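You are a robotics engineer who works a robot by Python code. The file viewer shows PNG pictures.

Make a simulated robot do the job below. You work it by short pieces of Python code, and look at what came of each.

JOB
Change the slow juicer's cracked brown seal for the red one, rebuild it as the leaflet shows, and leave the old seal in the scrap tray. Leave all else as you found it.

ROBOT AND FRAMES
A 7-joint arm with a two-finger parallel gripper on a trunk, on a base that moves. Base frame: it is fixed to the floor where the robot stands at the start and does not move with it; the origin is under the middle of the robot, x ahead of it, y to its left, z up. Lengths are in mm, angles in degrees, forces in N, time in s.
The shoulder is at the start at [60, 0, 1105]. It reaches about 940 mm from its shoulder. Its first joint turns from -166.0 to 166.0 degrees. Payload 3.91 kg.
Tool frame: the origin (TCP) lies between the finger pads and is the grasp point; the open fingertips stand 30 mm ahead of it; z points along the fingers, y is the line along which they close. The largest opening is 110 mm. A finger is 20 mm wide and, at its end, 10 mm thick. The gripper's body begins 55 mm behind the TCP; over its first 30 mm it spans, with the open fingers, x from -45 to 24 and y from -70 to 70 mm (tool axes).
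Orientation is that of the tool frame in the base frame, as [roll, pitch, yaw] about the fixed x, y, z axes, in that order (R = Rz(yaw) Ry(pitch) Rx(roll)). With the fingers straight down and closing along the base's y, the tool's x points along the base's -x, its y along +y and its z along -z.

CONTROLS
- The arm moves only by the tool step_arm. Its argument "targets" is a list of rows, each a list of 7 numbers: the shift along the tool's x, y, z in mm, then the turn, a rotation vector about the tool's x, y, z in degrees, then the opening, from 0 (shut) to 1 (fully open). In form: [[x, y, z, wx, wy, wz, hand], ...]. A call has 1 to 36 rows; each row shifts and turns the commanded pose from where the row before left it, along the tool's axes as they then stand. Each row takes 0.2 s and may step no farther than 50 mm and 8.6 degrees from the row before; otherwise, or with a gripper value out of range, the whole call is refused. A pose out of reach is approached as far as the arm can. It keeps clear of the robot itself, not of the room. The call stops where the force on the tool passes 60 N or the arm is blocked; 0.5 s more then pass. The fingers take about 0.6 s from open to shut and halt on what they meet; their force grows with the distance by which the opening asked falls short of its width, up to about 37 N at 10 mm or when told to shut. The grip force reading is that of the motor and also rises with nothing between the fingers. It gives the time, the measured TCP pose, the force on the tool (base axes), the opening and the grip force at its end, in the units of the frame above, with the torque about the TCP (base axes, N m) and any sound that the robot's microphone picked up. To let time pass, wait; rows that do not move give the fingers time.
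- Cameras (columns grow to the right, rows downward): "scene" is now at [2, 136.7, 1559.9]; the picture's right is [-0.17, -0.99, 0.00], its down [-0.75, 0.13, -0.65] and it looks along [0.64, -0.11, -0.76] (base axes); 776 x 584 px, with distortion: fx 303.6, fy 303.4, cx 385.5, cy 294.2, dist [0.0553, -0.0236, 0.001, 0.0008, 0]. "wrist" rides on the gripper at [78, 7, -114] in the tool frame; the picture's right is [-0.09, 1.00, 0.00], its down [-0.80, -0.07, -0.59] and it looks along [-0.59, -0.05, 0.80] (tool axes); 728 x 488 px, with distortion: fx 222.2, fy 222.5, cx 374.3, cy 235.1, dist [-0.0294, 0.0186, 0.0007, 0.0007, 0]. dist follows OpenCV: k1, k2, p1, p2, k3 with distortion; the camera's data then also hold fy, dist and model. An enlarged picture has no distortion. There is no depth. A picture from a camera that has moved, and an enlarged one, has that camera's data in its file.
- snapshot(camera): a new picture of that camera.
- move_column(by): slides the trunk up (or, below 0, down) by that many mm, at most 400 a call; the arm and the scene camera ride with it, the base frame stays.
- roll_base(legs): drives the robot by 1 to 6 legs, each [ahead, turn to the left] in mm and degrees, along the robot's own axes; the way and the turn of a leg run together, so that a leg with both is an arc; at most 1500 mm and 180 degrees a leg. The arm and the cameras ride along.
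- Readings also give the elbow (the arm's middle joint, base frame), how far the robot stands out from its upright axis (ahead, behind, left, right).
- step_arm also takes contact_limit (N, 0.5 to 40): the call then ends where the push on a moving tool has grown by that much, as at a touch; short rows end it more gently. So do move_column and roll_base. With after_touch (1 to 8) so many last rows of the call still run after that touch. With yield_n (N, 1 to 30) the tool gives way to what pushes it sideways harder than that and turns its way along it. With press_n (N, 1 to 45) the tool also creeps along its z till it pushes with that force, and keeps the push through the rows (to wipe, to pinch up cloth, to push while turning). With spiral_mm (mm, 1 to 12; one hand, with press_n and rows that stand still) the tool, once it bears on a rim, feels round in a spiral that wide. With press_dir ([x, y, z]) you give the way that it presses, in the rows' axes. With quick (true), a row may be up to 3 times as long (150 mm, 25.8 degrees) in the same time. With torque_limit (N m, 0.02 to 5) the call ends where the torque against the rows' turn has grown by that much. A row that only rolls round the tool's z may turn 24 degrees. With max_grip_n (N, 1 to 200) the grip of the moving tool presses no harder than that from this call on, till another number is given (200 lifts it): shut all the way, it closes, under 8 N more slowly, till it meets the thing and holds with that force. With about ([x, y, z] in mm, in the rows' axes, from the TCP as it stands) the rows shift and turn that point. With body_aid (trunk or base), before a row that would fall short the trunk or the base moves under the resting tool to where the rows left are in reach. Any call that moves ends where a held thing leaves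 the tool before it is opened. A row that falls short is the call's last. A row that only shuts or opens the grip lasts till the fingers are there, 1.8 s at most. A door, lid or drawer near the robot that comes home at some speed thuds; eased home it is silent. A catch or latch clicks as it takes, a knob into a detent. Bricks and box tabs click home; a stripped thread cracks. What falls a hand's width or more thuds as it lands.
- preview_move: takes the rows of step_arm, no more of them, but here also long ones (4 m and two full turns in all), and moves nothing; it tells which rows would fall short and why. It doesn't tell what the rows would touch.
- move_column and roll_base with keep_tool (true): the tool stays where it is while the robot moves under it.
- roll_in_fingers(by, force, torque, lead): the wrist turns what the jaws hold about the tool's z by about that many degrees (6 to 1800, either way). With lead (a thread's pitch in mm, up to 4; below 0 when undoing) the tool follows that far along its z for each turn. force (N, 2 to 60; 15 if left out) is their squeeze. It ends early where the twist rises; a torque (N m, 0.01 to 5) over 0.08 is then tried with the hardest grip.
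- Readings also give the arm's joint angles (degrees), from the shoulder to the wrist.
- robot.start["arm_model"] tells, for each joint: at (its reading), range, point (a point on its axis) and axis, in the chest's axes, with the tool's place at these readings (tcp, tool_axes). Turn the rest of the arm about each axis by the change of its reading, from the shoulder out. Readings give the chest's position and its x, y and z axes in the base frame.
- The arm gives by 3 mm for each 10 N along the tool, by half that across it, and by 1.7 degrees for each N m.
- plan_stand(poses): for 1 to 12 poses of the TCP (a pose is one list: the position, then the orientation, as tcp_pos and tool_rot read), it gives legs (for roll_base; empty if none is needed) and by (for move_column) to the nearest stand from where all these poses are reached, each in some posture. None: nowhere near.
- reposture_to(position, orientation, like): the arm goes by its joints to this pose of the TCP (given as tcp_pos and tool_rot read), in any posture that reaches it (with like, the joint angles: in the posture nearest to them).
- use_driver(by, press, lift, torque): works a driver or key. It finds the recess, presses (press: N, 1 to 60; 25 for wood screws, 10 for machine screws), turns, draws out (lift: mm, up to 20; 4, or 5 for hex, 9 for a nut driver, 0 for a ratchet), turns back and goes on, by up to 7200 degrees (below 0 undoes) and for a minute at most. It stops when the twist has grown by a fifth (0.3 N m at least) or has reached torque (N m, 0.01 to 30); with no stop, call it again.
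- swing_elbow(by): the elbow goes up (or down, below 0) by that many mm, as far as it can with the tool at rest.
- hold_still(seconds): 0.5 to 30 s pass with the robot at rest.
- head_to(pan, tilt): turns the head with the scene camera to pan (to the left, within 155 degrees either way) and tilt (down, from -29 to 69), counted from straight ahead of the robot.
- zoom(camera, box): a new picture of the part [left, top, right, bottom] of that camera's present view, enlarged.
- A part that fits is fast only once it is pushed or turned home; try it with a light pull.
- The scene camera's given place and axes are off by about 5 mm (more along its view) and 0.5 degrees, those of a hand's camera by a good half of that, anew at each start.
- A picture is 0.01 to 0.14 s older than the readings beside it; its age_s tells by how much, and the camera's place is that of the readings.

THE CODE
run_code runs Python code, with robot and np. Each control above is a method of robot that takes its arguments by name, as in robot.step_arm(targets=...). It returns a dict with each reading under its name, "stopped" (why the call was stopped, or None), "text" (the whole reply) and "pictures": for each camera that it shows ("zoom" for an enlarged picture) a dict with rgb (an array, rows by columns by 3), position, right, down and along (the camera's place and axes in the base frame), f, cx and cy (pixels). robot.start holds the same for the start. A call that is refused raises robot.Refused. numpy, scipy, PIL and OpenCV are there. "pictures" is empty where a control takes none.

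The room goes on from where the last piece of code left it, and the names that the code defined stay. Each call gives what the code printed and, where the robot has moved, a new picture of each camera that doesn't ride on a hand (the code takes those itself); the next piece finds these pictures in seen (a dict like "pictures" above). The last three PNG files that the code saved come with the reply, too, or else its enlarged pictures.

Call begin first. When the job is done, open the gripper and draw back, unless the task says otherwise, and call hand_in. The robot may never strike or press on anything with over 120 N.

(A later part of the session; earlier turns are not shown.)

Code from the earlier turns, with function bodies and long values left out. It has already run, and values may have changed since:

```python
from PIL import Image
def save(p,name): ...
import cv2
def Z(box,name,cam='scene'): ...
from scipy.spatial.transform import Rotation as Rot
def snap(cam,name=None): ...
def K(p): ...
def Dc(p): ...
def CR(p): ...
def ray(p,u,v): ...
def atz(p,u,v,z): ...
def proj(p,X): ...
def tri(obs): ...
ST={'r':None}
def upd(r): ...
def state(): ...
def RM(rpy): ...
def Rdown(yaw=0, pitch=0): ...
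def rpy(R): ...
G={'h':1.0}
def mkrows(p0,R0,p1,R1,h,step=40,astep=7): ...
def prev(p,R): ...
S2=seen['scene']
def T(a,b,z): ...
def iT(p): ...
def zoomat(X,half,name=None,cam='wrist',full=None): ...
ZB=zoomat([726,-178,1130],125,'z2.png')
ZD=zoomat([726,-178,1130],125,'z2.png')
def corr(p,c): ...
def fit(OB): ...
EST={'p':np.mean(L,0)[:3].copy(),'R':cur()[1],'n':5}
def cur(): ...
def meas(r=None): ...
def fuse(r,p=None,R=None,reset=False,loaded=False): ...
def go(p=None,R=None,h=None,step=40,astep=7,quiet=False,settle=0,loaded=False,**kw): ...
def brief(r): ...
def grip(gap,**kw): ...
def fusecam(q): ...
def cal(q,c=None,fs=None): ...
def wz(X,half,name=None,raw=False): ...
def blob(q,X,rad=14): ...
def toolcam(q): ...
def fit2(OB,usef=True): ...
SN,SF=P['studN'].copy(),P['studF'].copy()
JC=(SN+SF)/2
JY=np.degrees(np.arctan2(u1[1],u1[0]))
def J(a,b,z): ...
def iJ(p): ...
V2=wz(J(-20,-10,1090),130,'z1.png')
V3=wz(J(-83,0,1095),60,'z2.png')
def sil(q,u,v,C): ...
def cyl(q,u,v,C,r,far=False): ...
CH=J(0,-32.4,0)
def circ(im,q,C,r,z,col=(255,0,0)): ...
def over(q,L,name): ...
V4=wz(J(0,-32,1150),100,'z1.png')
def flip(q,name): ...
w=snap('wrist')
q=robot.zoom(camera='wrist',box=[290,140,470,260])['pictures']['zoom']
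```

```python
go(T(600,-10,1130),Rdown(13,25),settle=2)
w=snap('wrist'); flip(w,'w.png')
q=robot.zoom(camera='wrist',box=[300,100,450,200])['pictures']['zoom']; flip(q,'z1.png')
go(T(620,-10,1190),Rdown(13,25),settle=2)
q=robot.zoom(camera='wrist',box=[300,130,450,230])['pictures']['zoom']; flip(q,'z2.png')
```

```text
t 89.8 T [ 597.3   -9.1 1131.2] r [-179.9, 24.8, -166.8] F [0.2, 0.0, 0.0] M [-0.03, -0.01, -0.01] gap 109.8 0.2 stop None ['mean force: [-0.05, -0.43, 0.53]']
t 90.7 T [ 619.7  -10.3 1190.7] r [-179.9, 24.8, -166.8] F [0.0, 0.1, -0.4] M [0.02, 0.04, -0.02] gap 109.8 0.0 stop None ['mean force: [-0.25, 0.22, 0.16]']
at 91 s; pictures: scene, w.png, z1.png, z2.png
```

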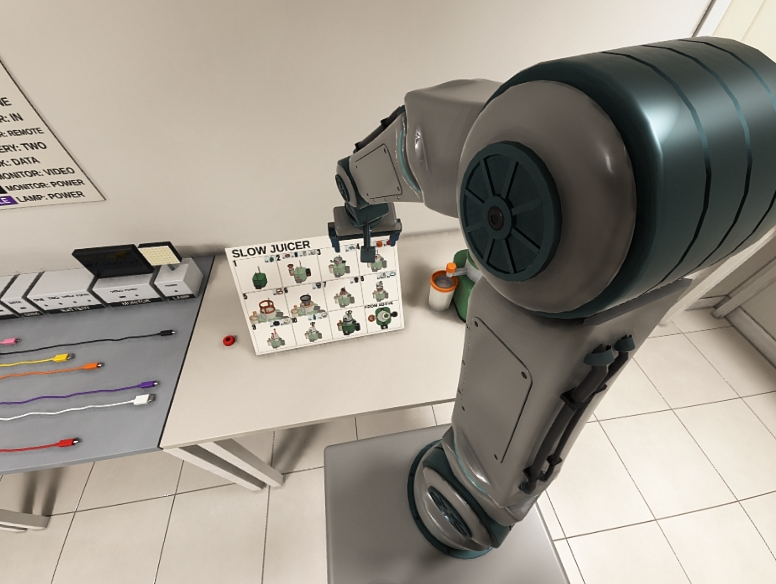

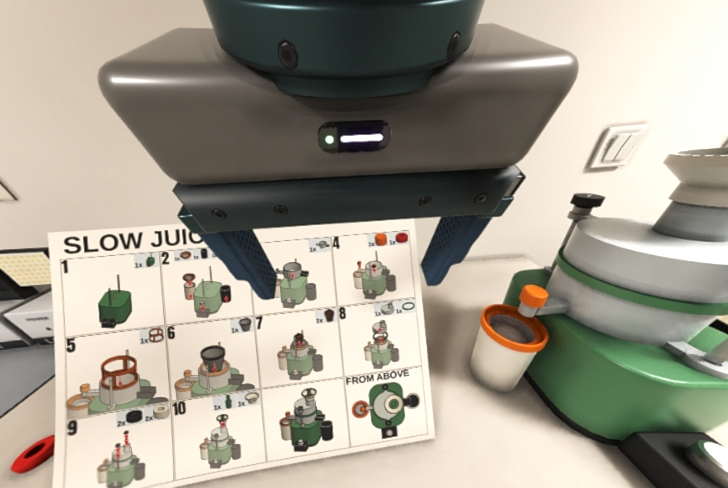

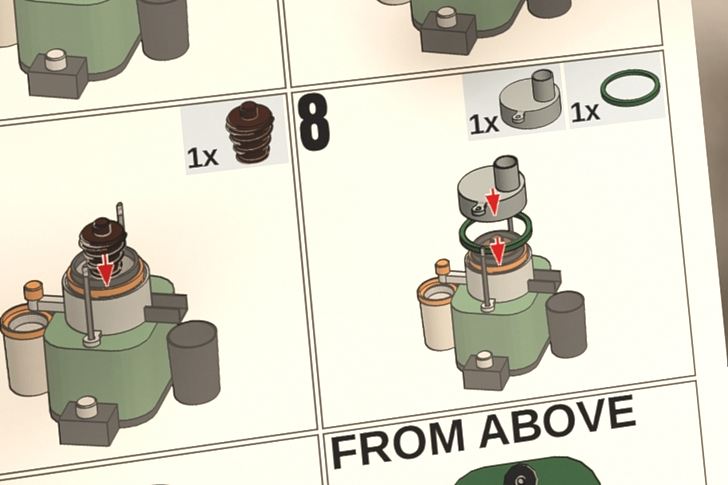

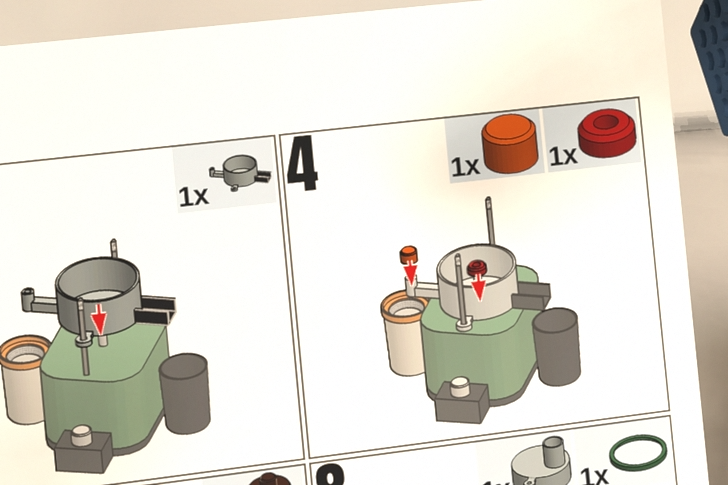

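```python
import time
RD=Rdown(JY,0)
go(T(490,0,1150),RD,h=0.2,quiet=True)
go(T(490,0,915),RD,settle=1)
r=go(T(490,0,870),RD,step=4,contact_limit=3)
brief(state())
go(cur()[0]+[0,0,40])
```

```text
t 93.7 T [489.1   0.9 916.2] r [179.8, 0.1, -167.6] F [-0.4, 0.8, -0.1] M [-0.02, 0.01, 0.04] gap 22.2 0.0 stop None 
t 96.4 T [490.6  -0.1 879.3] r [-179.8, 0.0, -167.7] F [0.1, -0.3, 1.2] M [0.04, 0.02, 0.03] gap 22.2 0.2 stop stopped in row 11: the force on the tool changed by as much as was asked; the commanded pose now lies on the row's line, as far along as the tool got ["stopped in row 11: the force on the tool changed by as much as was asked; the commanded pose now lies on the row's line, as far along as the tool got"]
t 96.9 T [490.6  -0.1 879.3] r [-179.8, 0.0, -167.7] F [-0.6, 0.4, 1.2] M [0.0, 0.01, 0.01] gap 22.2 0.5 stop None ['mean force: [0.07, -0.1, 0.67]']
t 97.6 T [492.1  -0.6 920.2] r [-179.8, 0.0, -167.7] F [0.0, 0.3, -0.9] M [0.01, 0.01, 0.02] gap 22.2 0.0 stop None
at 98 s; pictures: scene
```

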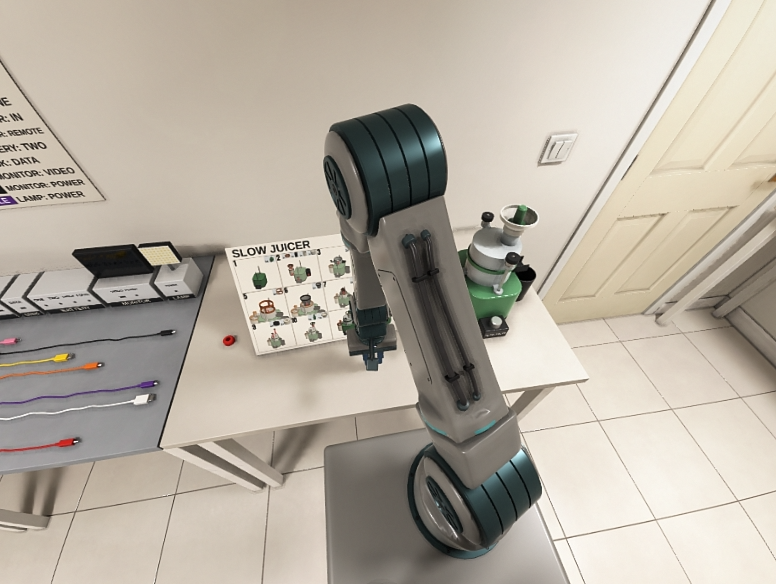

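```python
ZT=849.5
print([iT(atz(S2,*uv,ZT)) for uv in [(588,380),(161,447),(255,355),(403,328),(229,343)]])
go(T(490,0,1260),RD,quiet=True)
go(J(0,-32.5,1260),RD,h=42/110,quiet=True)
go(J(0,-32.5,1225),RD,settle=2)
q=wz(J(0,-32.5,1185),90)
over(q,[(CH,11,1186),(CH,44.3,1166),(cur()[0],11,1195,(0,0,255))],'z1.png')
```

```text
[array([ 381.86, -544.73,  849.5 ]), array([393.16, 507.92, 849.5 ]), array([598.3 , 327.17, 849.5 ]), array([ 618.21, -100.3 ,  849.5 ]), array([650.98, 404.33, 849.5 ])]
t 103.4 T [ 675.9 -390.1 1223.3] r [179.7, 0.0, -167.6] F [0.7, -0.4, -0.1] M [0.0, -0.04, 0.02] gap 42.0 0.0 stop None ['mean force: [-0.09, -0.12, -1.37]']
at 103 s; pictures: scene, z1.png
```

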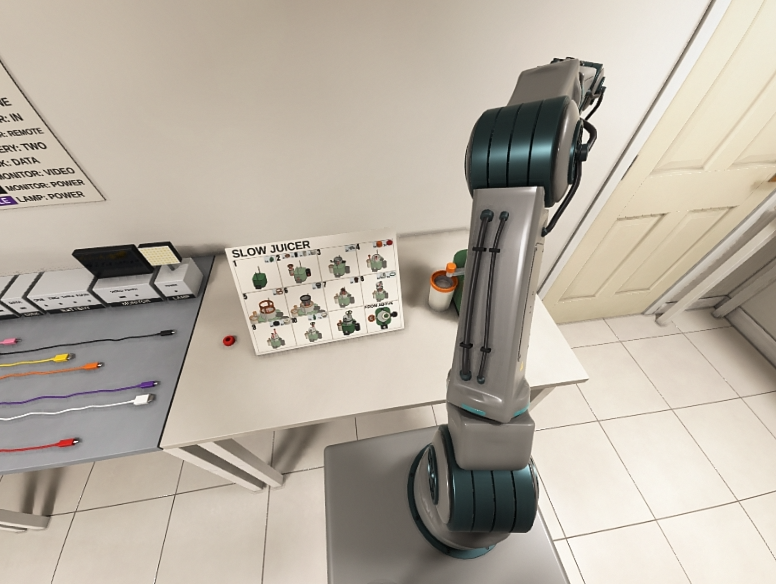

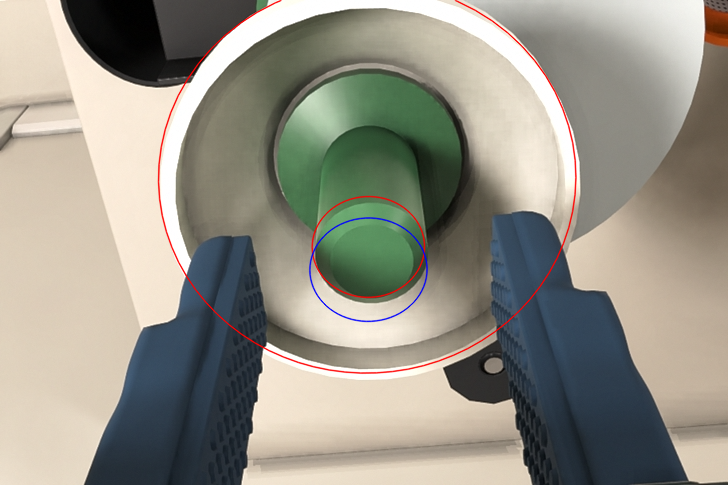

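```python
LOG={}
def close(n=20,**kw):
    G['h']=0.0
    r=upd(robot.step_arm(targets=[[0,0,0,0,0,0,0]]*3,max_grip_n=n,**kw)); brief(r); return r
go(J(0.7,-32.3,1191),RD,step=15,settle=1)
close(20)
LOG['push_grip']=cur()
go(cur()[0]+[0,0,25],step=5,contact_limit=12,loaded=True)
q=wz(J(0,-32.5,1185),110,'z1.png')
```

```text
t 104.3 T [ 675.1 -390.8 1190.6] r [-179.9, -0.1, -167.2] F [0.4, 0.5, 0.6] M [0.01, -0.02, 0.02] gap 42.0 0.0 stop None 
t 106.1 T [ 675.3 -390.8 1190.4] r [-179.9, -0.1, -167.2] F [0.5, -0.1, -0.7] M [0.01, 0.0, -0.01] gap 20.7 18.0 stop None ['mean force: [0.08, 0.06, 0.09]']
t 107.6 T [ 676.2 -390.4 1215.2] r [-179.9, -0.1, -167.2] F [0.8, 0.6, -0.5] M [0.02, 0.01, -0.01] gap 20.7 18.8 stop None
at 108 s; pictures: scene, z1.png
```

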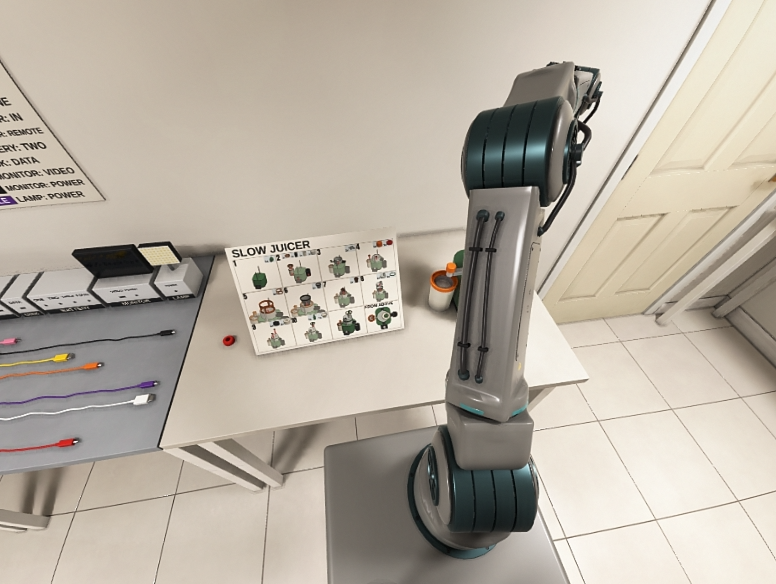

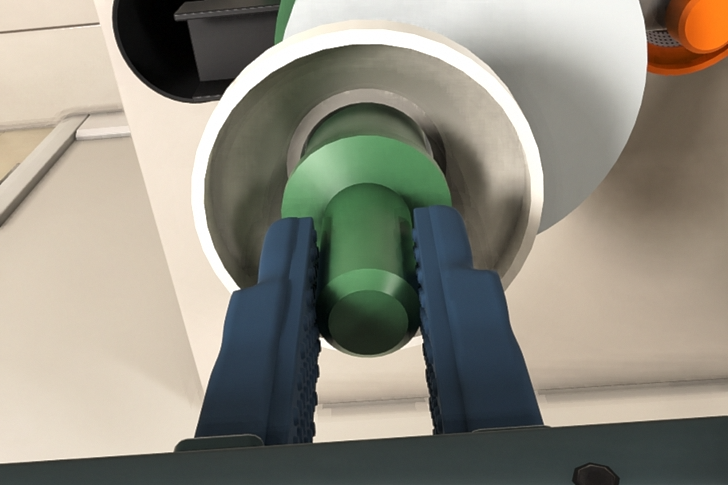

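```python
go(cur()[0]+[0,0,90],step=15,loaded=True,settle=1)
q=wz(cur()[0]-[0,0,70],110,'z1.png')
go(J(-120,120,1306),step=25)
s=snap('scene'); qs=zoomat(cur()[0]-[0,0,50],60,'z2.png',cam='scene')
```

```text
t 109.3 T [ 675.3 -390.5 1306.1] r [-179.9, -0.1, -167.2] F [-0.6, 0.2, 0.1] M [-0.02, -0.02, 0.0] gap 20.7 17.5 stop None 
t 111.4 T [ 556.3 -236.6 1304.3] r [-179.9, -0.1, -167.2] F [-1.4, 0.4, -0.4] M [-0.04, 0.05, -0.01] gap 20.7 18.0 stop None
at 111 s; pictures: scene, z1.png, z2.png
```

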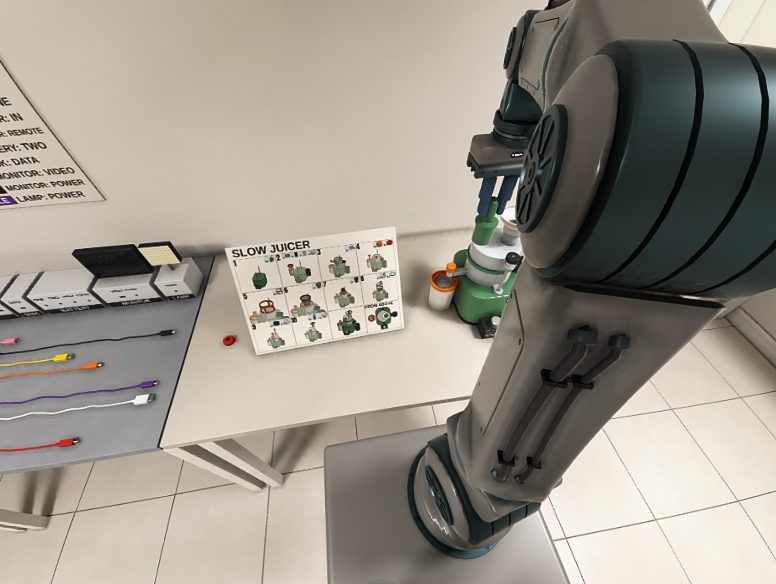

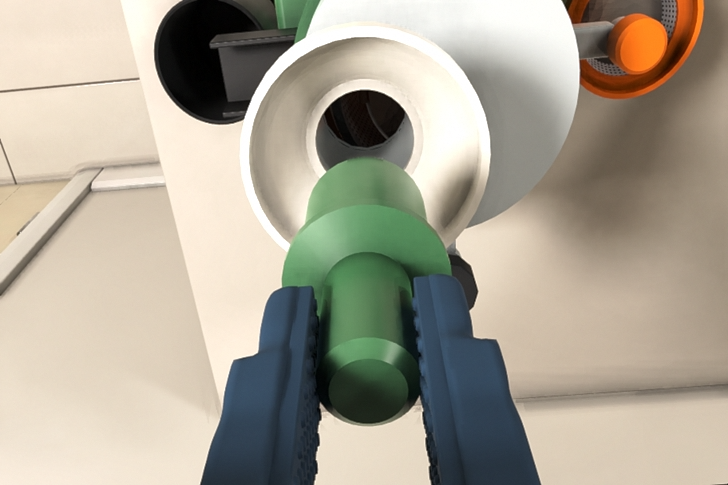

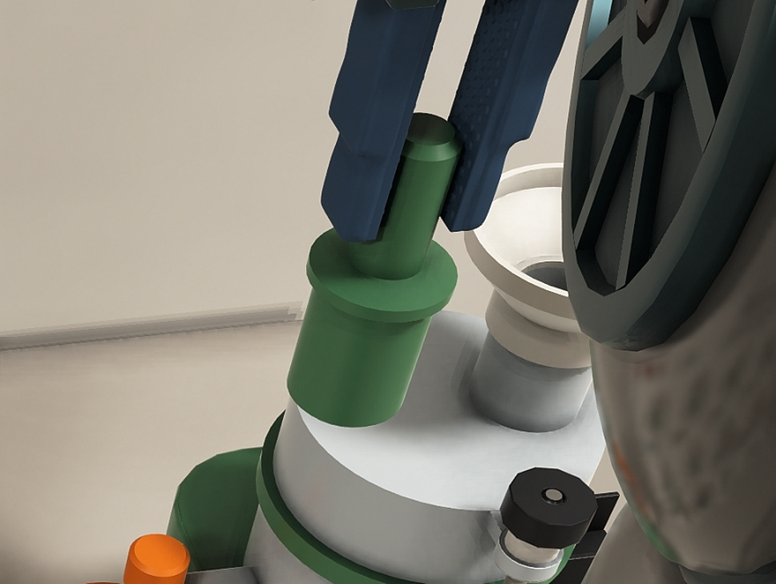

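```python
def setdown(name,xy,zexp,R=None,lim=3,margin=14):
    R=RD if R is None else R
    p=np.array([xy[0],xy[1],cur()[0][2]])
    go(p,R,step=35,quiet=True)
    p[2]=zexp+margin; go(p,R,step=30,settle=1,quiet=True)
    p2=p.copy(); p2[2]=zexp-14
    r=go(p2,R,step=2.5,contact_limit=lim,quiet=True); 
    pm=meas(r)[0]; print('touch' if r['stopped'] else 'NO TOUCH',iT(pm),r['force'],r['finger_gap'])
    if r['stopped']:
        EST['p'][:2]=p[:2]; EST['R']=R; EST['n']=3
    LOG[name+'_table']=cur(); return r
def release(gap,up=60):
    G['h']=gap/110.
    r=upd(robot.step_arm(targets=[[0,0,0,0,0,0,G['h']]]*3)); brief(r)
    if up: go(cur()[0]+[0,0,up],step=20)
r=setdown('push',T(435,440,0),ZT+92,margin=25)
```

```text
touch [436.16 439.82 946.5 ] [-0.1, 0.1, 1.1] 20.7
at 121 s; pictures: scene
```

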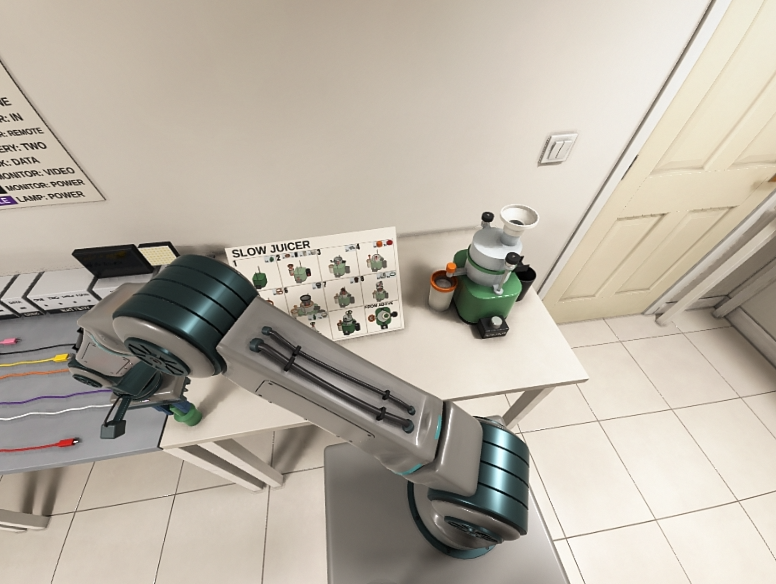

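```python
release(42,70)
q=wz(T(435,440,900),110,'z1.png')
go(T(500,420,1060),RD,quiet=True)
go(T(620,420,1000),RD,h=60/110,settle=2)
RS1=wz(T(650,402,860),60,'z2.png')
```

```text
t 122.4 T [436.2 440.  946.2] r [179.8, 0.0, -167.8] F [0.0, 0.8, 0.4] M [0.0, -0.01, 0.01] gap 42.2 0.1 stop None ['mean force: [-0.12, -0.12, 0.22]']
t 123.6 T [ 435.2  440.2 1017.8] r [179.8, 0.1, -167.8] F [-0.1, -0.1, -0.3] M [-0.01, 0.01, 0.02] gap 42.2 0.1 stop None 
t 126.3 T [ 622.4  419.8 1000.5] r [179.9, 0.1, -167.3] F [-0.6, -0.6, -0.2] M [0.02, 0.0, 0.01] gap 59.9 0.1 stop None ['mean force: [-0.05, 0.27, 0.32]']
at 126 s; pictures: scene, z1.png, z2.png
```

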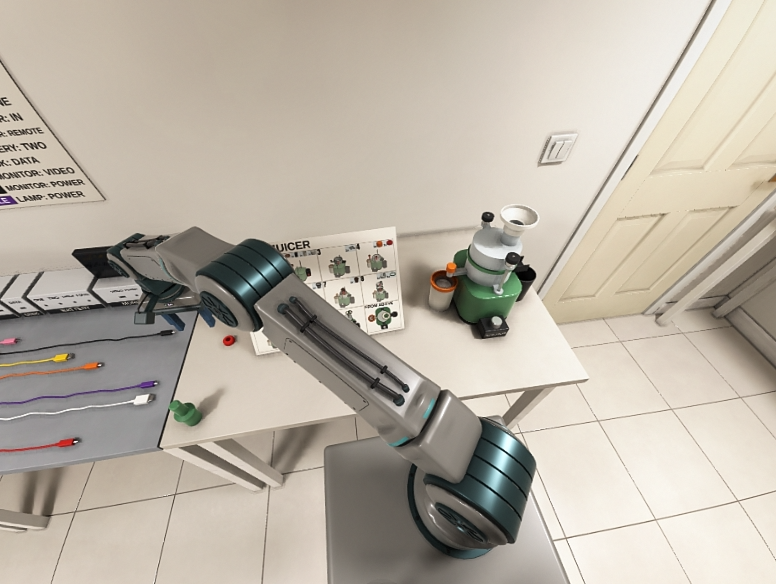

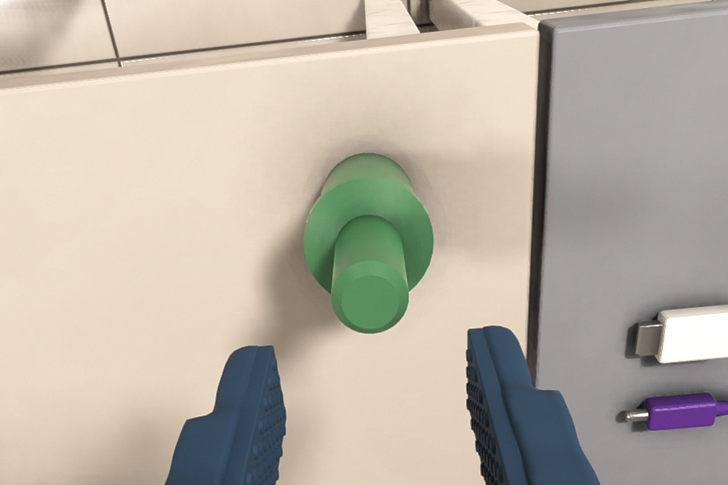

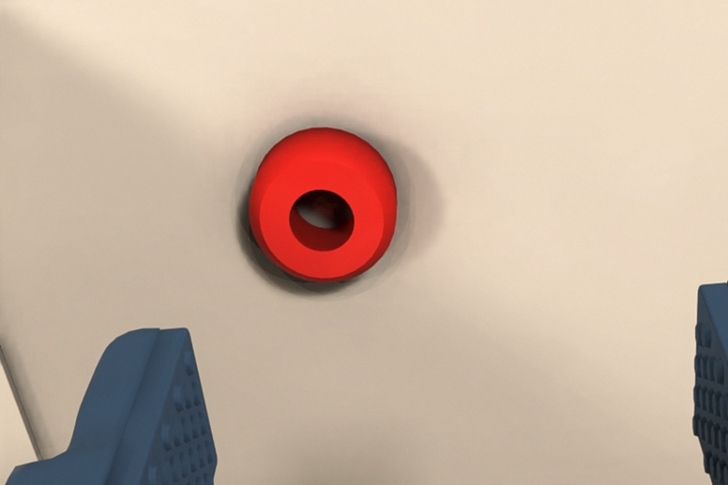

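```python
go(T(500,400,1100),RD,h=1,quiet=True)
go(T(500,200,1260),RD,quiet=True)
go(J(0.7,-32.3,1260),RD,quiet=True)
go(J(0.7,-32.3,1215),RD,settle=2)
q=wz(J(0,-32.5,1160),110)
over(q,[(J(0.7,-32.3,0),44.3,1166),(J(0.7,-32.3,0),17.5,1140)],'z1.png')
```

```text
t 134.3 T [ 677.8 -390.  1215.4] r [179.9, 0.0, -167.7] F [0.2, 0.3, -0.3] M [-0.01, -0.01, -0.02] gap 109.7 0.1 stop None ['mean force: [0.33, -0.1, -1.22]']
at 134 s; pictures: scene, z1.png
```

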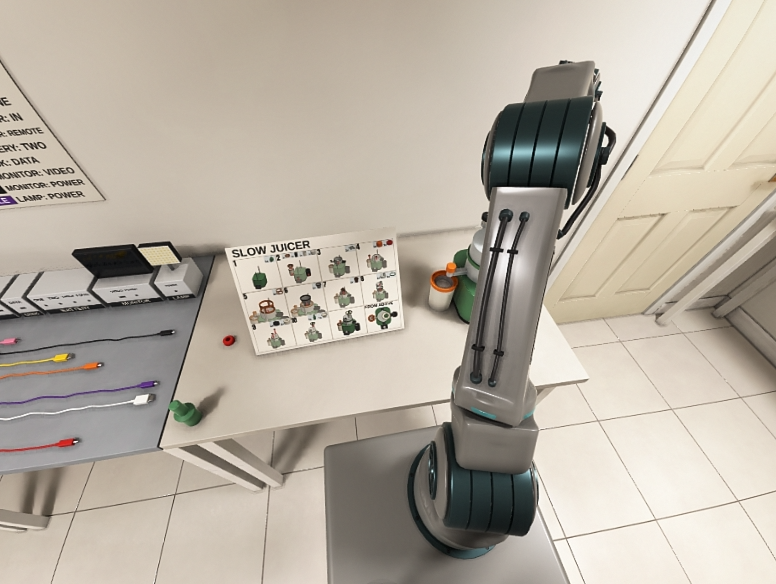

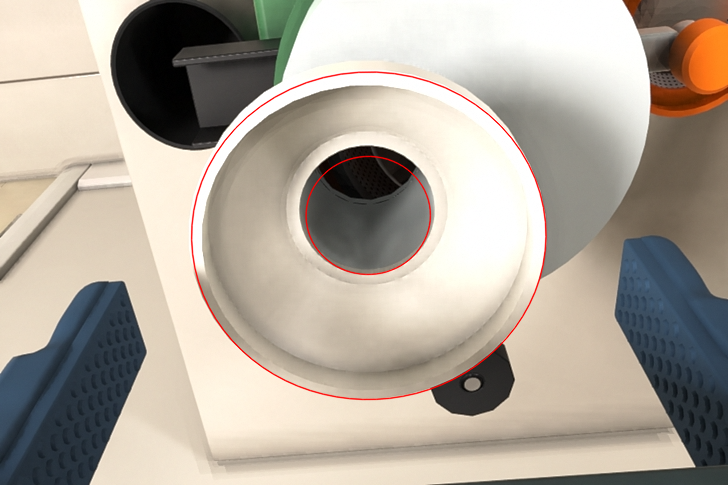

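```python
go(J(0.7,-32.3,1177),RD,step=15,settle=1)
close(15)
LOG['funnel_grip']=cur()
go(cur()[0]+[0,0,25],step=5,contact_limit=12,loaded=True)
LOG['funnel_pic']=wz(cur()[0]-[0,0,15],110,'z1.png')
```

```text
t 135.5 T [ 677.2 -389.4 1176.4] r [179.9, 0.0, -167.3] F [0.1, -0.3, -1.0] M [0.04, -0.02, 0.0] gap 109.7 0.1 stop None 
t 137.4 T [ 677.5 -389.6 1176.2] r [179.9, 0.0, -167.3] F [-0.4, -0.5, 0.2] M [-0.04, -0.01, -0.03] gap 87.5 15.1 stop None ['mean force: [0.14, -0.02, 0.24]']
t 138.9 T [ 677.1 -390.6 1203.1] r [179.9, 0.0, -167.2] F [-0.5, 0.2, -0.3] M [0.02, -0.01, 0.02] gap 87.5 14.6 stop None
at 139 s; pictures: scene, z1.png
```

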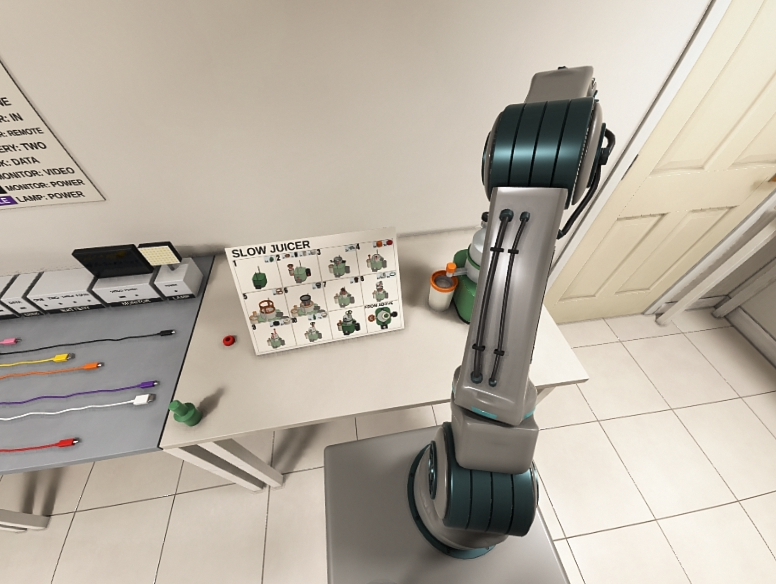

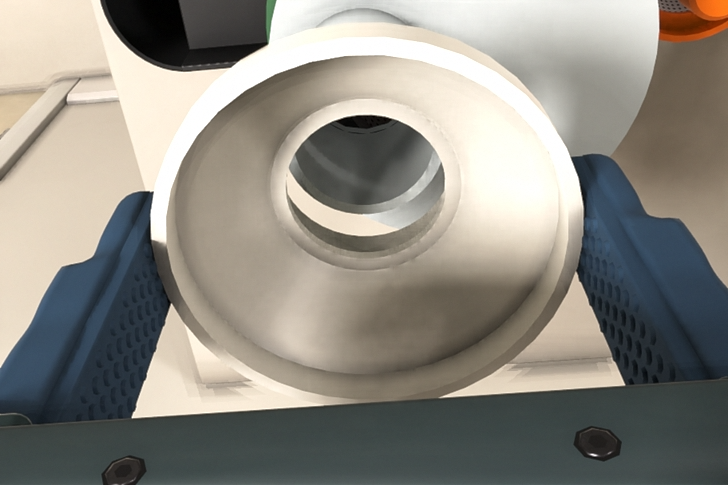

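```python
go(cur()[0]+[0,0,45],step=20,quiet=True)
go(T(520,-200,1248),quiet=True)
r=setdown('funnel',T(450,325,0),ZT+56)
if r['stopped']: release(110,70)
q=wz(T(450,325,890),110,'z1.png')
```

```text
touch [450.24 327.34 904.8 ] [0.8, 0.3, 0.9] 87.5
t 151.4 T [450.2 327.6 904.6] r [180.0, 0.0, -167.9] F [-0.3, -0.4, 0.0] M [0.04, 0.04, 0.04] gap 110.1 0.1 stop None ['mean force: [0.13, 0.16, 0.27]']
t 152.6 T [449.2 326.  976.2] r [180.0, 0.0, -167.9] F [-0.1, -0.3, 0.5] M [0.02, 0.0, 0.02] gap 110.1 0.0 stop None
at 153 s; pictures: scene, z1.png
```

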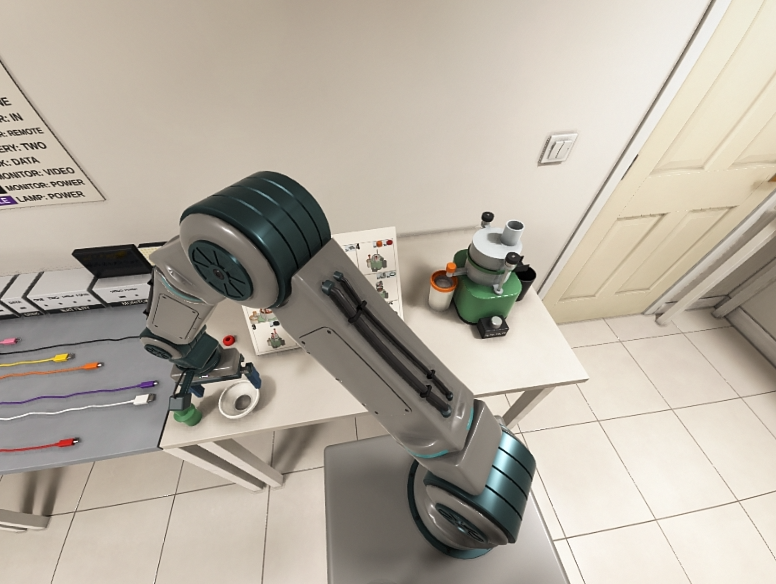

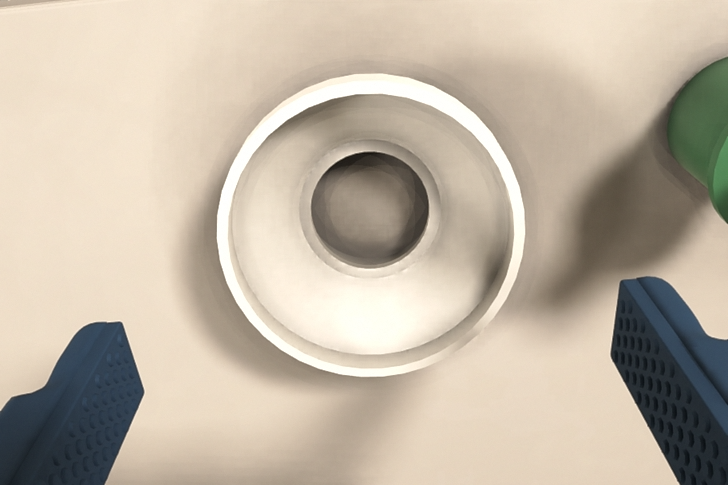

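```python
go(T(450,250,1200),RD,h=48/110,quiet=True)
go(T(520,-200,1200),RD,quiet=True)
go([SN[0],SN[1],1200],RD,quiet=True)
go([SN[0],SN[1],1150],RD,step=20,settle=2)
q=wz(SN,60); NN0=q
over(q,[(SN,16,1113.3),(SN,3,1112)],'z1.png')
print(iJ(cur()[0]),ST['r']['joint angles'],ST['r']['text'].split('\n')[-1])
```

```text
t 159.9 T [ 594.7 -357.  1150.5] r [-179.8, 0.2, -167.6] F [-1.1, 0.3, -0.2] M [0.0, 0.01, 0.0] gap 48.7 0.0 stop None ['mean force: [0.05, -0.24, -0.45]']
[ -82.47   -0.06 1150.08] [12.7, 22.4, -24.2, 99.8, 10.3, 59.8, -39.6] head pan, tilt: [-9.6, 49.6]
at 160 s; pictures: scene, z1.png
```

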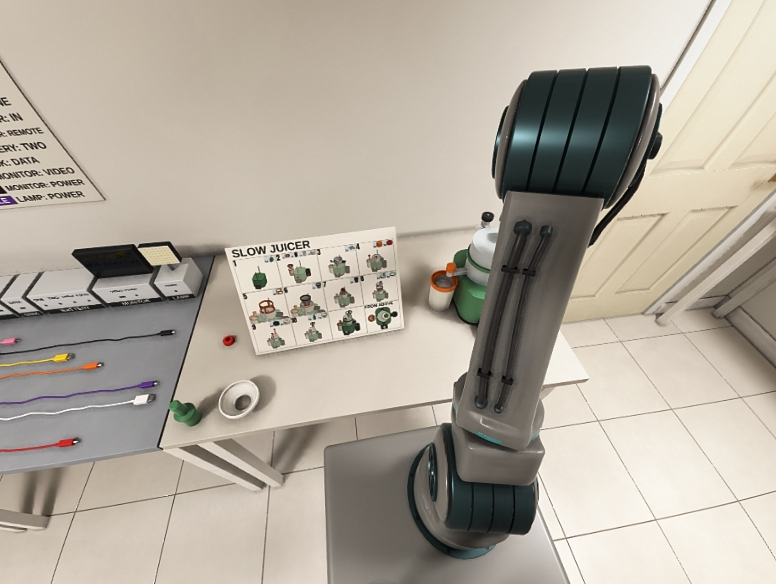

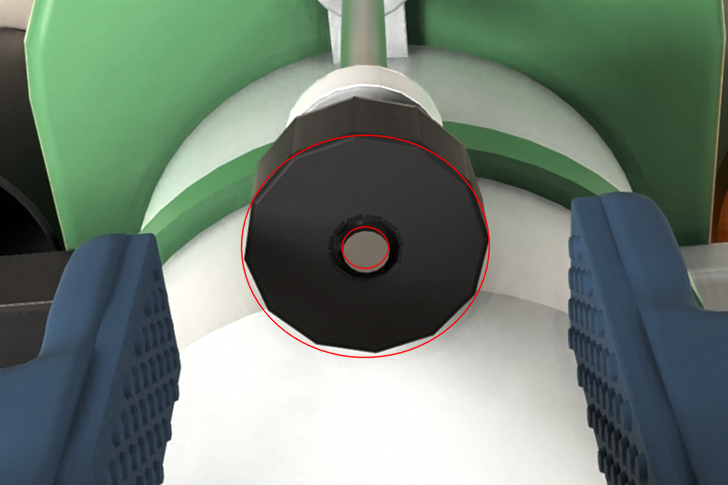

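```python
def turn(deg,dz=0,per=10,**kw):
    # deg>0 = clockwise seen from above (about tool z); dz along tool z
    n=int(np.ceil(abs(deg)/per)); p0,R0=cur()
    r=upd(robot.step_arm(targets=[[0,0,dz/n,0,0,deg/n,G['h']]]*n+[[0,0,0,0,0,0,G['h']]]*2,**kw))
    if r['stopped']:
        pm,Rm=meas(r); EST['R']=Rm; 
    else: EST['p']=p0+R0[:,2]*dz; EST['R']=R0@Rot.from_euler('z',deg,degrees=True).as_matrix()
    brief(r); return r
go([SN[0],SN[1],1150],Rdown(JY-45),quiet=True)
go([SN[0],SN[1],1128.5],step=10,settle=1)
close(35)
turn(-30,dz=-0.1,per=5,torque_limit=1.0)
turn(-60,dz=-0.25,per=10,torque_limit=1.0)
q=wz(SN,60,'z1.png')
```

```text
t 162.8 T [ 594.4 -355.8 1130. ] r [-179.8, -0.2, 147.3] F [-0.2, -0.1, 0.4] M [0.01, -0.02, 0.01] gap 48.7 0.0 stop None 
t 163.8 T [ 594.3 -356.1 1129.5] r [-179.8, -0.2, 147.3] F [-1.3, 0.1, 0.7] M [-0.01, -0.02, -0.01] gap 30.1 36.6 stop None ['mean force: [-0.65, -0.59, 0.23]']
t 165.5 T [ 592.6 -356.6 1128. ] r [-179.8, -0.2, 177.0] F [-2.2, -2.1, 0.0] M [0.0, 0.05, -0.07] gap 30.1 37.5 stop None ['mean force: [-2.61, -2.35, -0.05]']
t 167.2 T [ 593.7 -358.  1128.5] r [-179.8, -0.2, -122.8] F [-1.0, -5.8, -0.6] M [-0.26, -0.05, -0.02] gap 30.1 36.9 stop None ['mean force: [-1.0, -5.26, -0.2]']
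at 167 s; pictures: scene, z1.png
```

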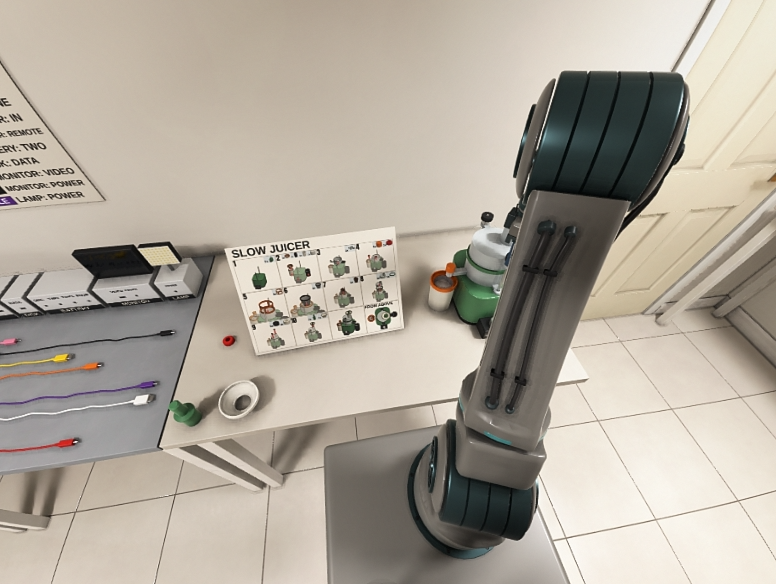

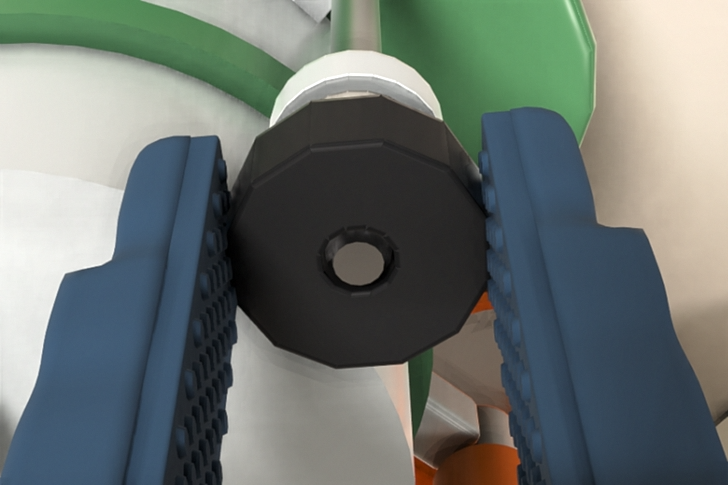

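```python
release(42,0)
go([SN[0],SN[1],1128.7]+0.5*np.array([0,-1,0]),Rdown(JY+15),settle=1)
a=wz(SN,60,'z1.png')
r=upd(robot.roll_in_fingers(by=-360,force=15,lead=-1.25)); print(r['text'])
fuse(r,reset=True)
b=wz(SN,60,'z2.png')
```

```text
t 169.1 T [ 593.9 -356.6 1128.6] r [-179.8, -0.2, -122.8] F [0.6, 0.3, 0.1] M [0.0, 0.0, 0.02] gap 41.9 0.0 stop None ['mean force: [-0.03, -0.26, -0.13]']
t 170.7 T [ 593.3 -356.7 1127.6] r [-180.0, 0.2, -152.5] F [0.0, 0.2, 0.5] M [0.01, 0.02, 0.0] gap 41.9 0.1 stop None 
time_s: 204.0
tcp_pos: [659.2, -212.1, 1127.7]
tool_rot: [179.8, 0.1, -152.2]
force: [-0.1, -0.7, 0.0]
mean force: [-0.29, -0.27, -0.08]
wrist_torque: [-0.05, 0.04, 0.01]
finger_gap: 47.5
finger_force: 0.1
joint angles: [22.4, 22.8, -11.9, 101.4, 5.7, 56.4, -51.1]
elbow: [372.3, -96.3, 1493.6]
trunk travel left (down, up): [-605.0, 5.0]
robot x, y, heading: [132.9, -73.3, 13.4]
stands out: [536.0, 250.0, 258.0, 319.0]
chest position: [136.2, -71.6, 1161.4]
chest axes: [[0.9729, 0.2311, 0.0], [-0.2311, 0.9729, 0.0], [0.0001, 0.0, 1.0]]
head pan, tilt: [-9.6, 49.6]
fingers rolled: -360.0
strokes: 4
at 204 s; pictures: scene, z1.png, z2.png
```

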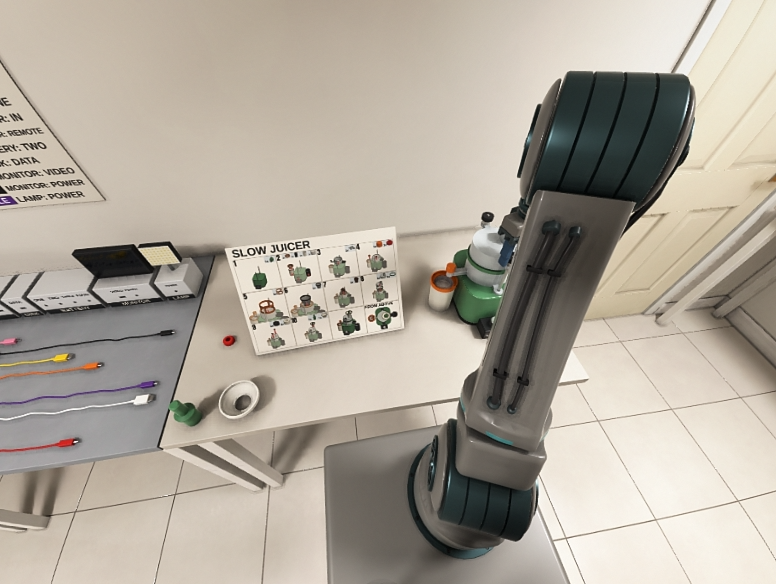

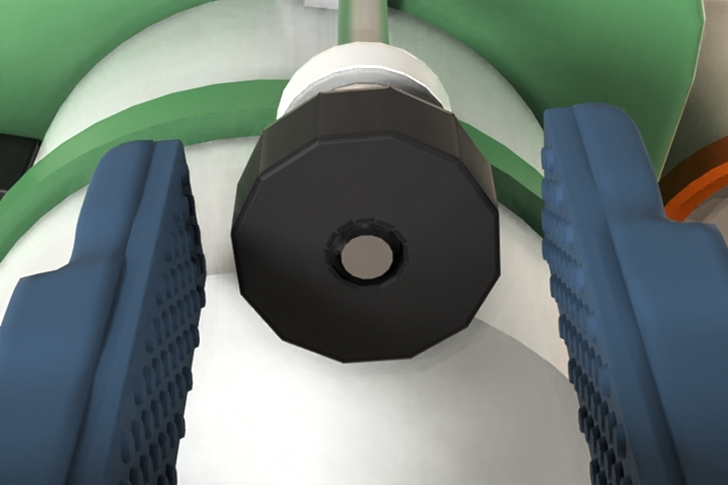

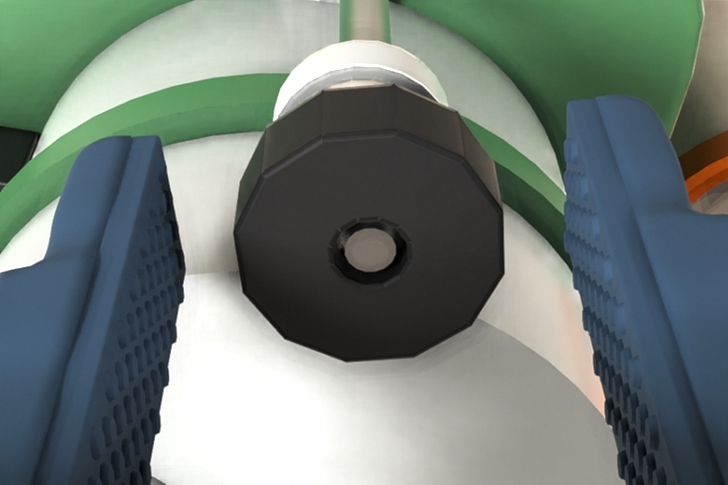

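```python
t0=time.time()
r=upd(robot.roll_in_fingers(by=-1440,force=15,lead=-1.25)); brief(r)
fuse(r,reset=True); print(time.time()-t0)
b=wz(SN,60,'z2.png')
```

```text
t 266.7 T [ 593.6 -356.9 1132. ] r [179.3, 0.7, 8.5] F [0.1, 0.4, 0.2] M [-0.01, -0.01, 0.01] gap 47.5 0.0 stop None ['mean force: [-0.05, -0.46, 0.1]', 'fingers rolled: -880.0', 'strokes: 6']
216.63706231117249
at 267 s; pictures: scene, z2.png
```

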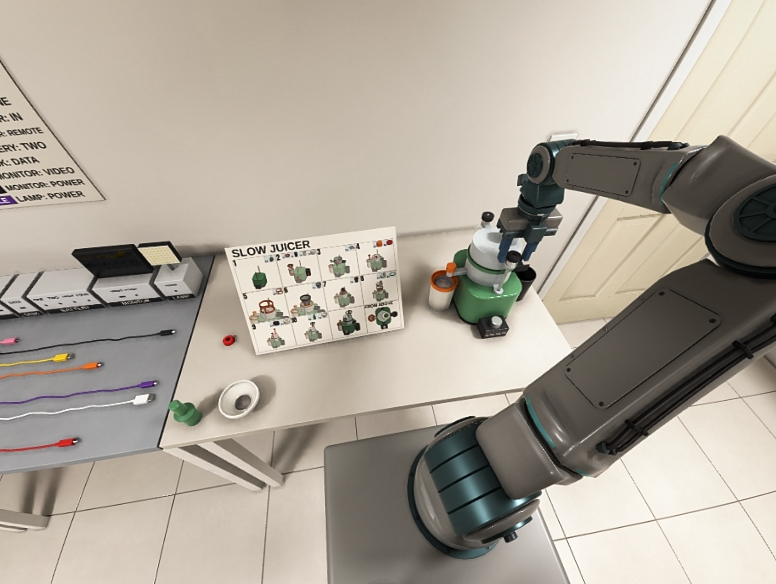

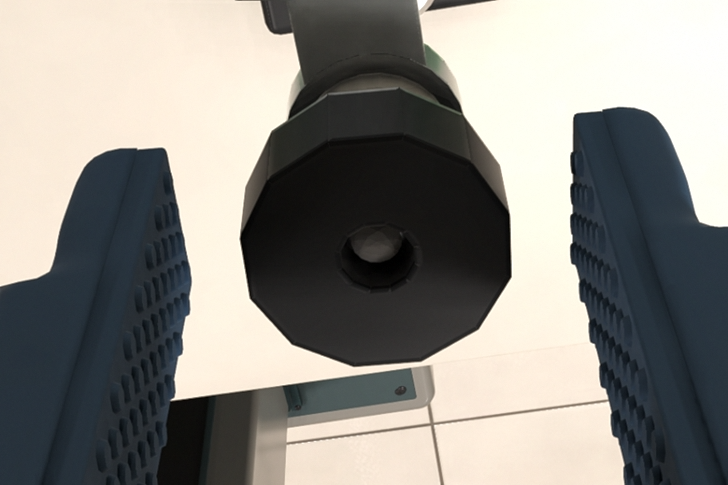

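```python
ROLL={'N':1330}
def undo(k,by=-1440):
    r=upd(robot.roll_in_fingers(by=by,force=15,lead=-1.25)); brief(r); fuse(r,reset=True)
    ROLL[k]=ROLL.get(k,0)-r['fingers rolled']; print(ROLL, r['elbow']); 
    G['h']=0 if r['finger_force']>3 else r['finger_gap']/110
    return r
r=undo('N')
b=wz(cur()[0]-[0,0,16],60,'z2.png')
```

```text
t 284.1 T [ 594.6 -357.2 1137.5] r [179.4, 0.8, 8.3] F [-0.8, 0.1, 0.4] M [0.03, 0.01, 0.0] gap 30.6 14.3 stop it has come off its thread and is still held ['fingers rolled: -180.0', 'strokes: 2', 'stopped: it has come off its thread and is still held']
{'N': 1510.0} [333.7, -291.5, 1426.8]
at 284 s; pictures: scene, z2.png
```

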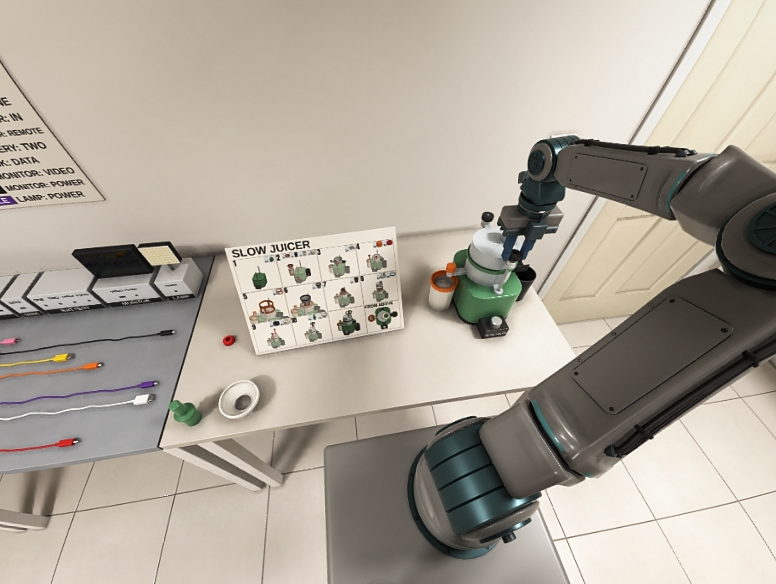

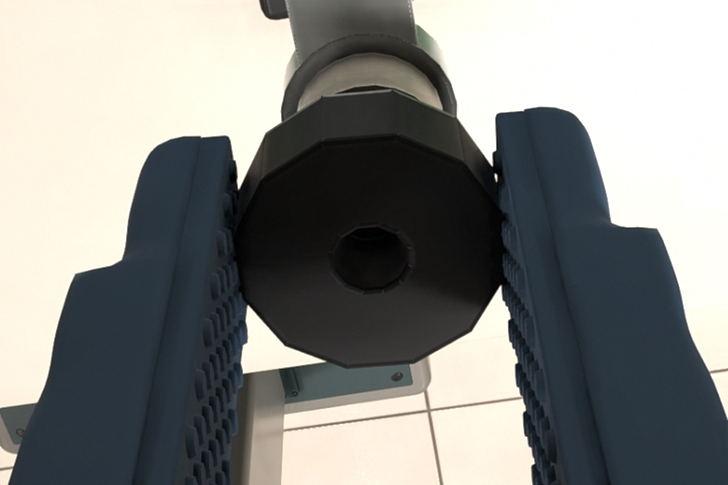

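```python
print(ST['r']['joint angles'])
LOG['nutN_off']=cur()
go(cur()[0]+[0,0,22],step=4,contact_limit=8,loaded=True)
qs=zoomat(SN,50,'z1.png',cam='scene')
go(cur()[0]+[0,0,30],quiet=True)
go(T(500,-400,1190),Rdown(JY+90),quiet=True)
go(T(435,-480,1150),RD)
print(ST['r']['joint angles'])
r=setdown('nutN',T(435,-480,0),ZT+32)
q=wz(cur()[0]-[0,0,21],60,'z2.png')
```

```text
[80.5, 44.0, 74.3, 100.2, -45.3, 72.8, -169.3]
t 285.7 T [ 594.  -355.9 1159.8] r [179.4, 0.8, 8.3] F [-0.8, 0.4, -0.1] M [0.02, 0.02, -0.01] gap 30.0 35.5 stop None 
t 292.5 T [ 437.  -478.5 1148.8] r [179.9, 0.1, -167.2] F [-0.3, -0.3, 0.7] M [-0.03, 0.01, -0.02] gap 30.0 36.2 stop None 
[91.6, 21.8, 44.6, 106.4, -17.5, 58.9, -39.3]
touch [ 435.09 -480.45  882.2 ] [-0.3, 0.4, 1.2] 30.0
at 297 s; pictures: scene, z1.png, z2.png
```

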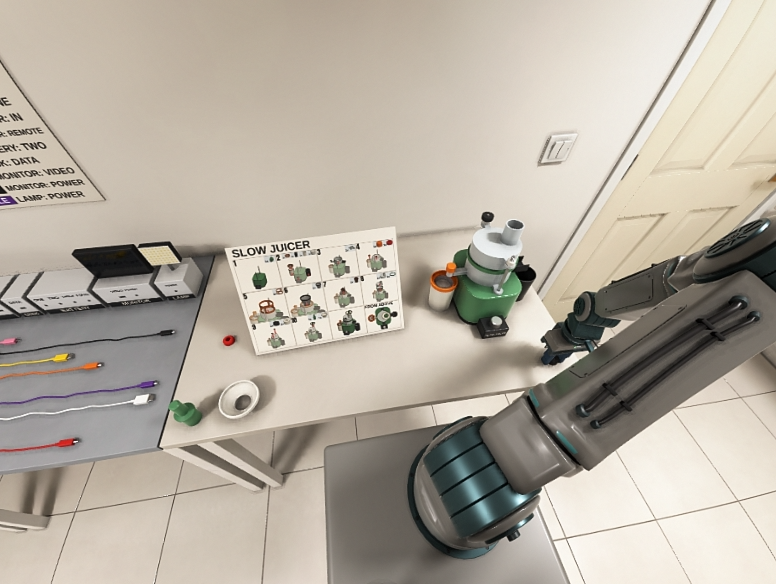

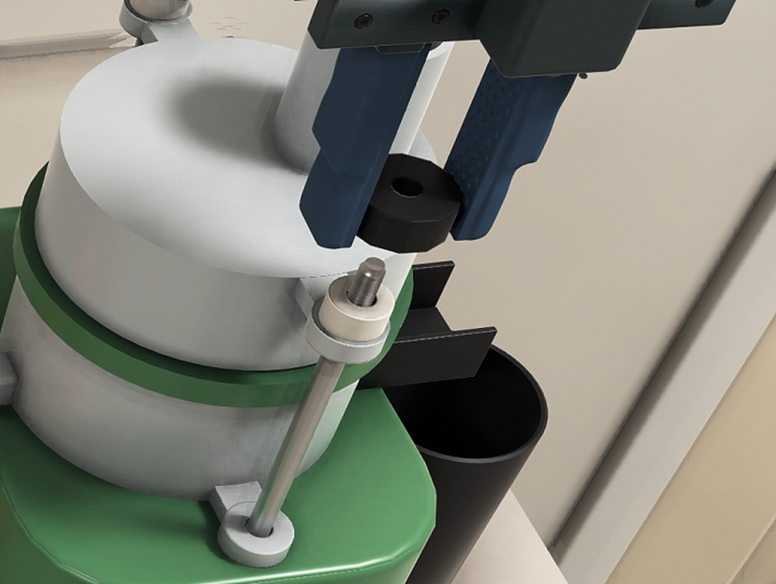

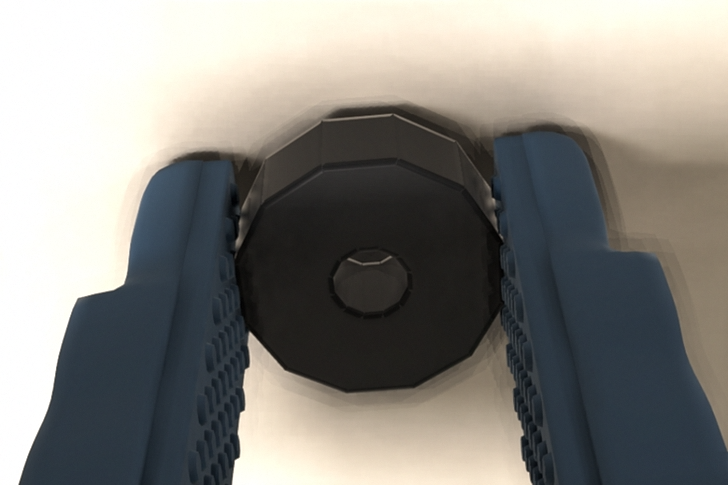

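```python
release(44,50)
LOG['nutN_pic']=wz(T(435,-480,860),60,'z1.png')
go(T(450,-400,1170),RD,h=36/110,quiet=True)
go([SN[0],SN[1],1170],RD,quiet=True)
go([SN[0],SN[1],1140],RD,step=15,settle=2)
q=wz([SN[0],SN[1],1097],60)
over(q,[(SN,10,1097),(SN,3,1112),(SN,12,1087)],'z2.png')
```

```text
t 298.3 T [ 435.1 -480.5  882.1] r [179.9, 0.1, -167.6] F [0.7, -0.9, 0.4] M [-0.01, 0.0, -0.01] gap 44.1 0.2 stop None ['mean force: [0.02, 0.09, -0.09]']
t 299.4 T [ 435.2 -479.1  931.6] r [179.9, 0.0, -167.6] F [-0.3, 1.0, -0.5] M [0.01, -0.05, 0.01] gap 44.1 0.0 stop None 
t 303.7 T [ 593.4 -356.1 1139.1] r [-179.8, -0.1, -167.7] F [0.0, 0.4, 0.0] M [-0.02, -0.01, 0.0] gap 36.1 0.1 stop None ['mean force: [0.18, 0.21, -0.68]']
at 304 s; pictures: scene, z1.png, z2.png
```

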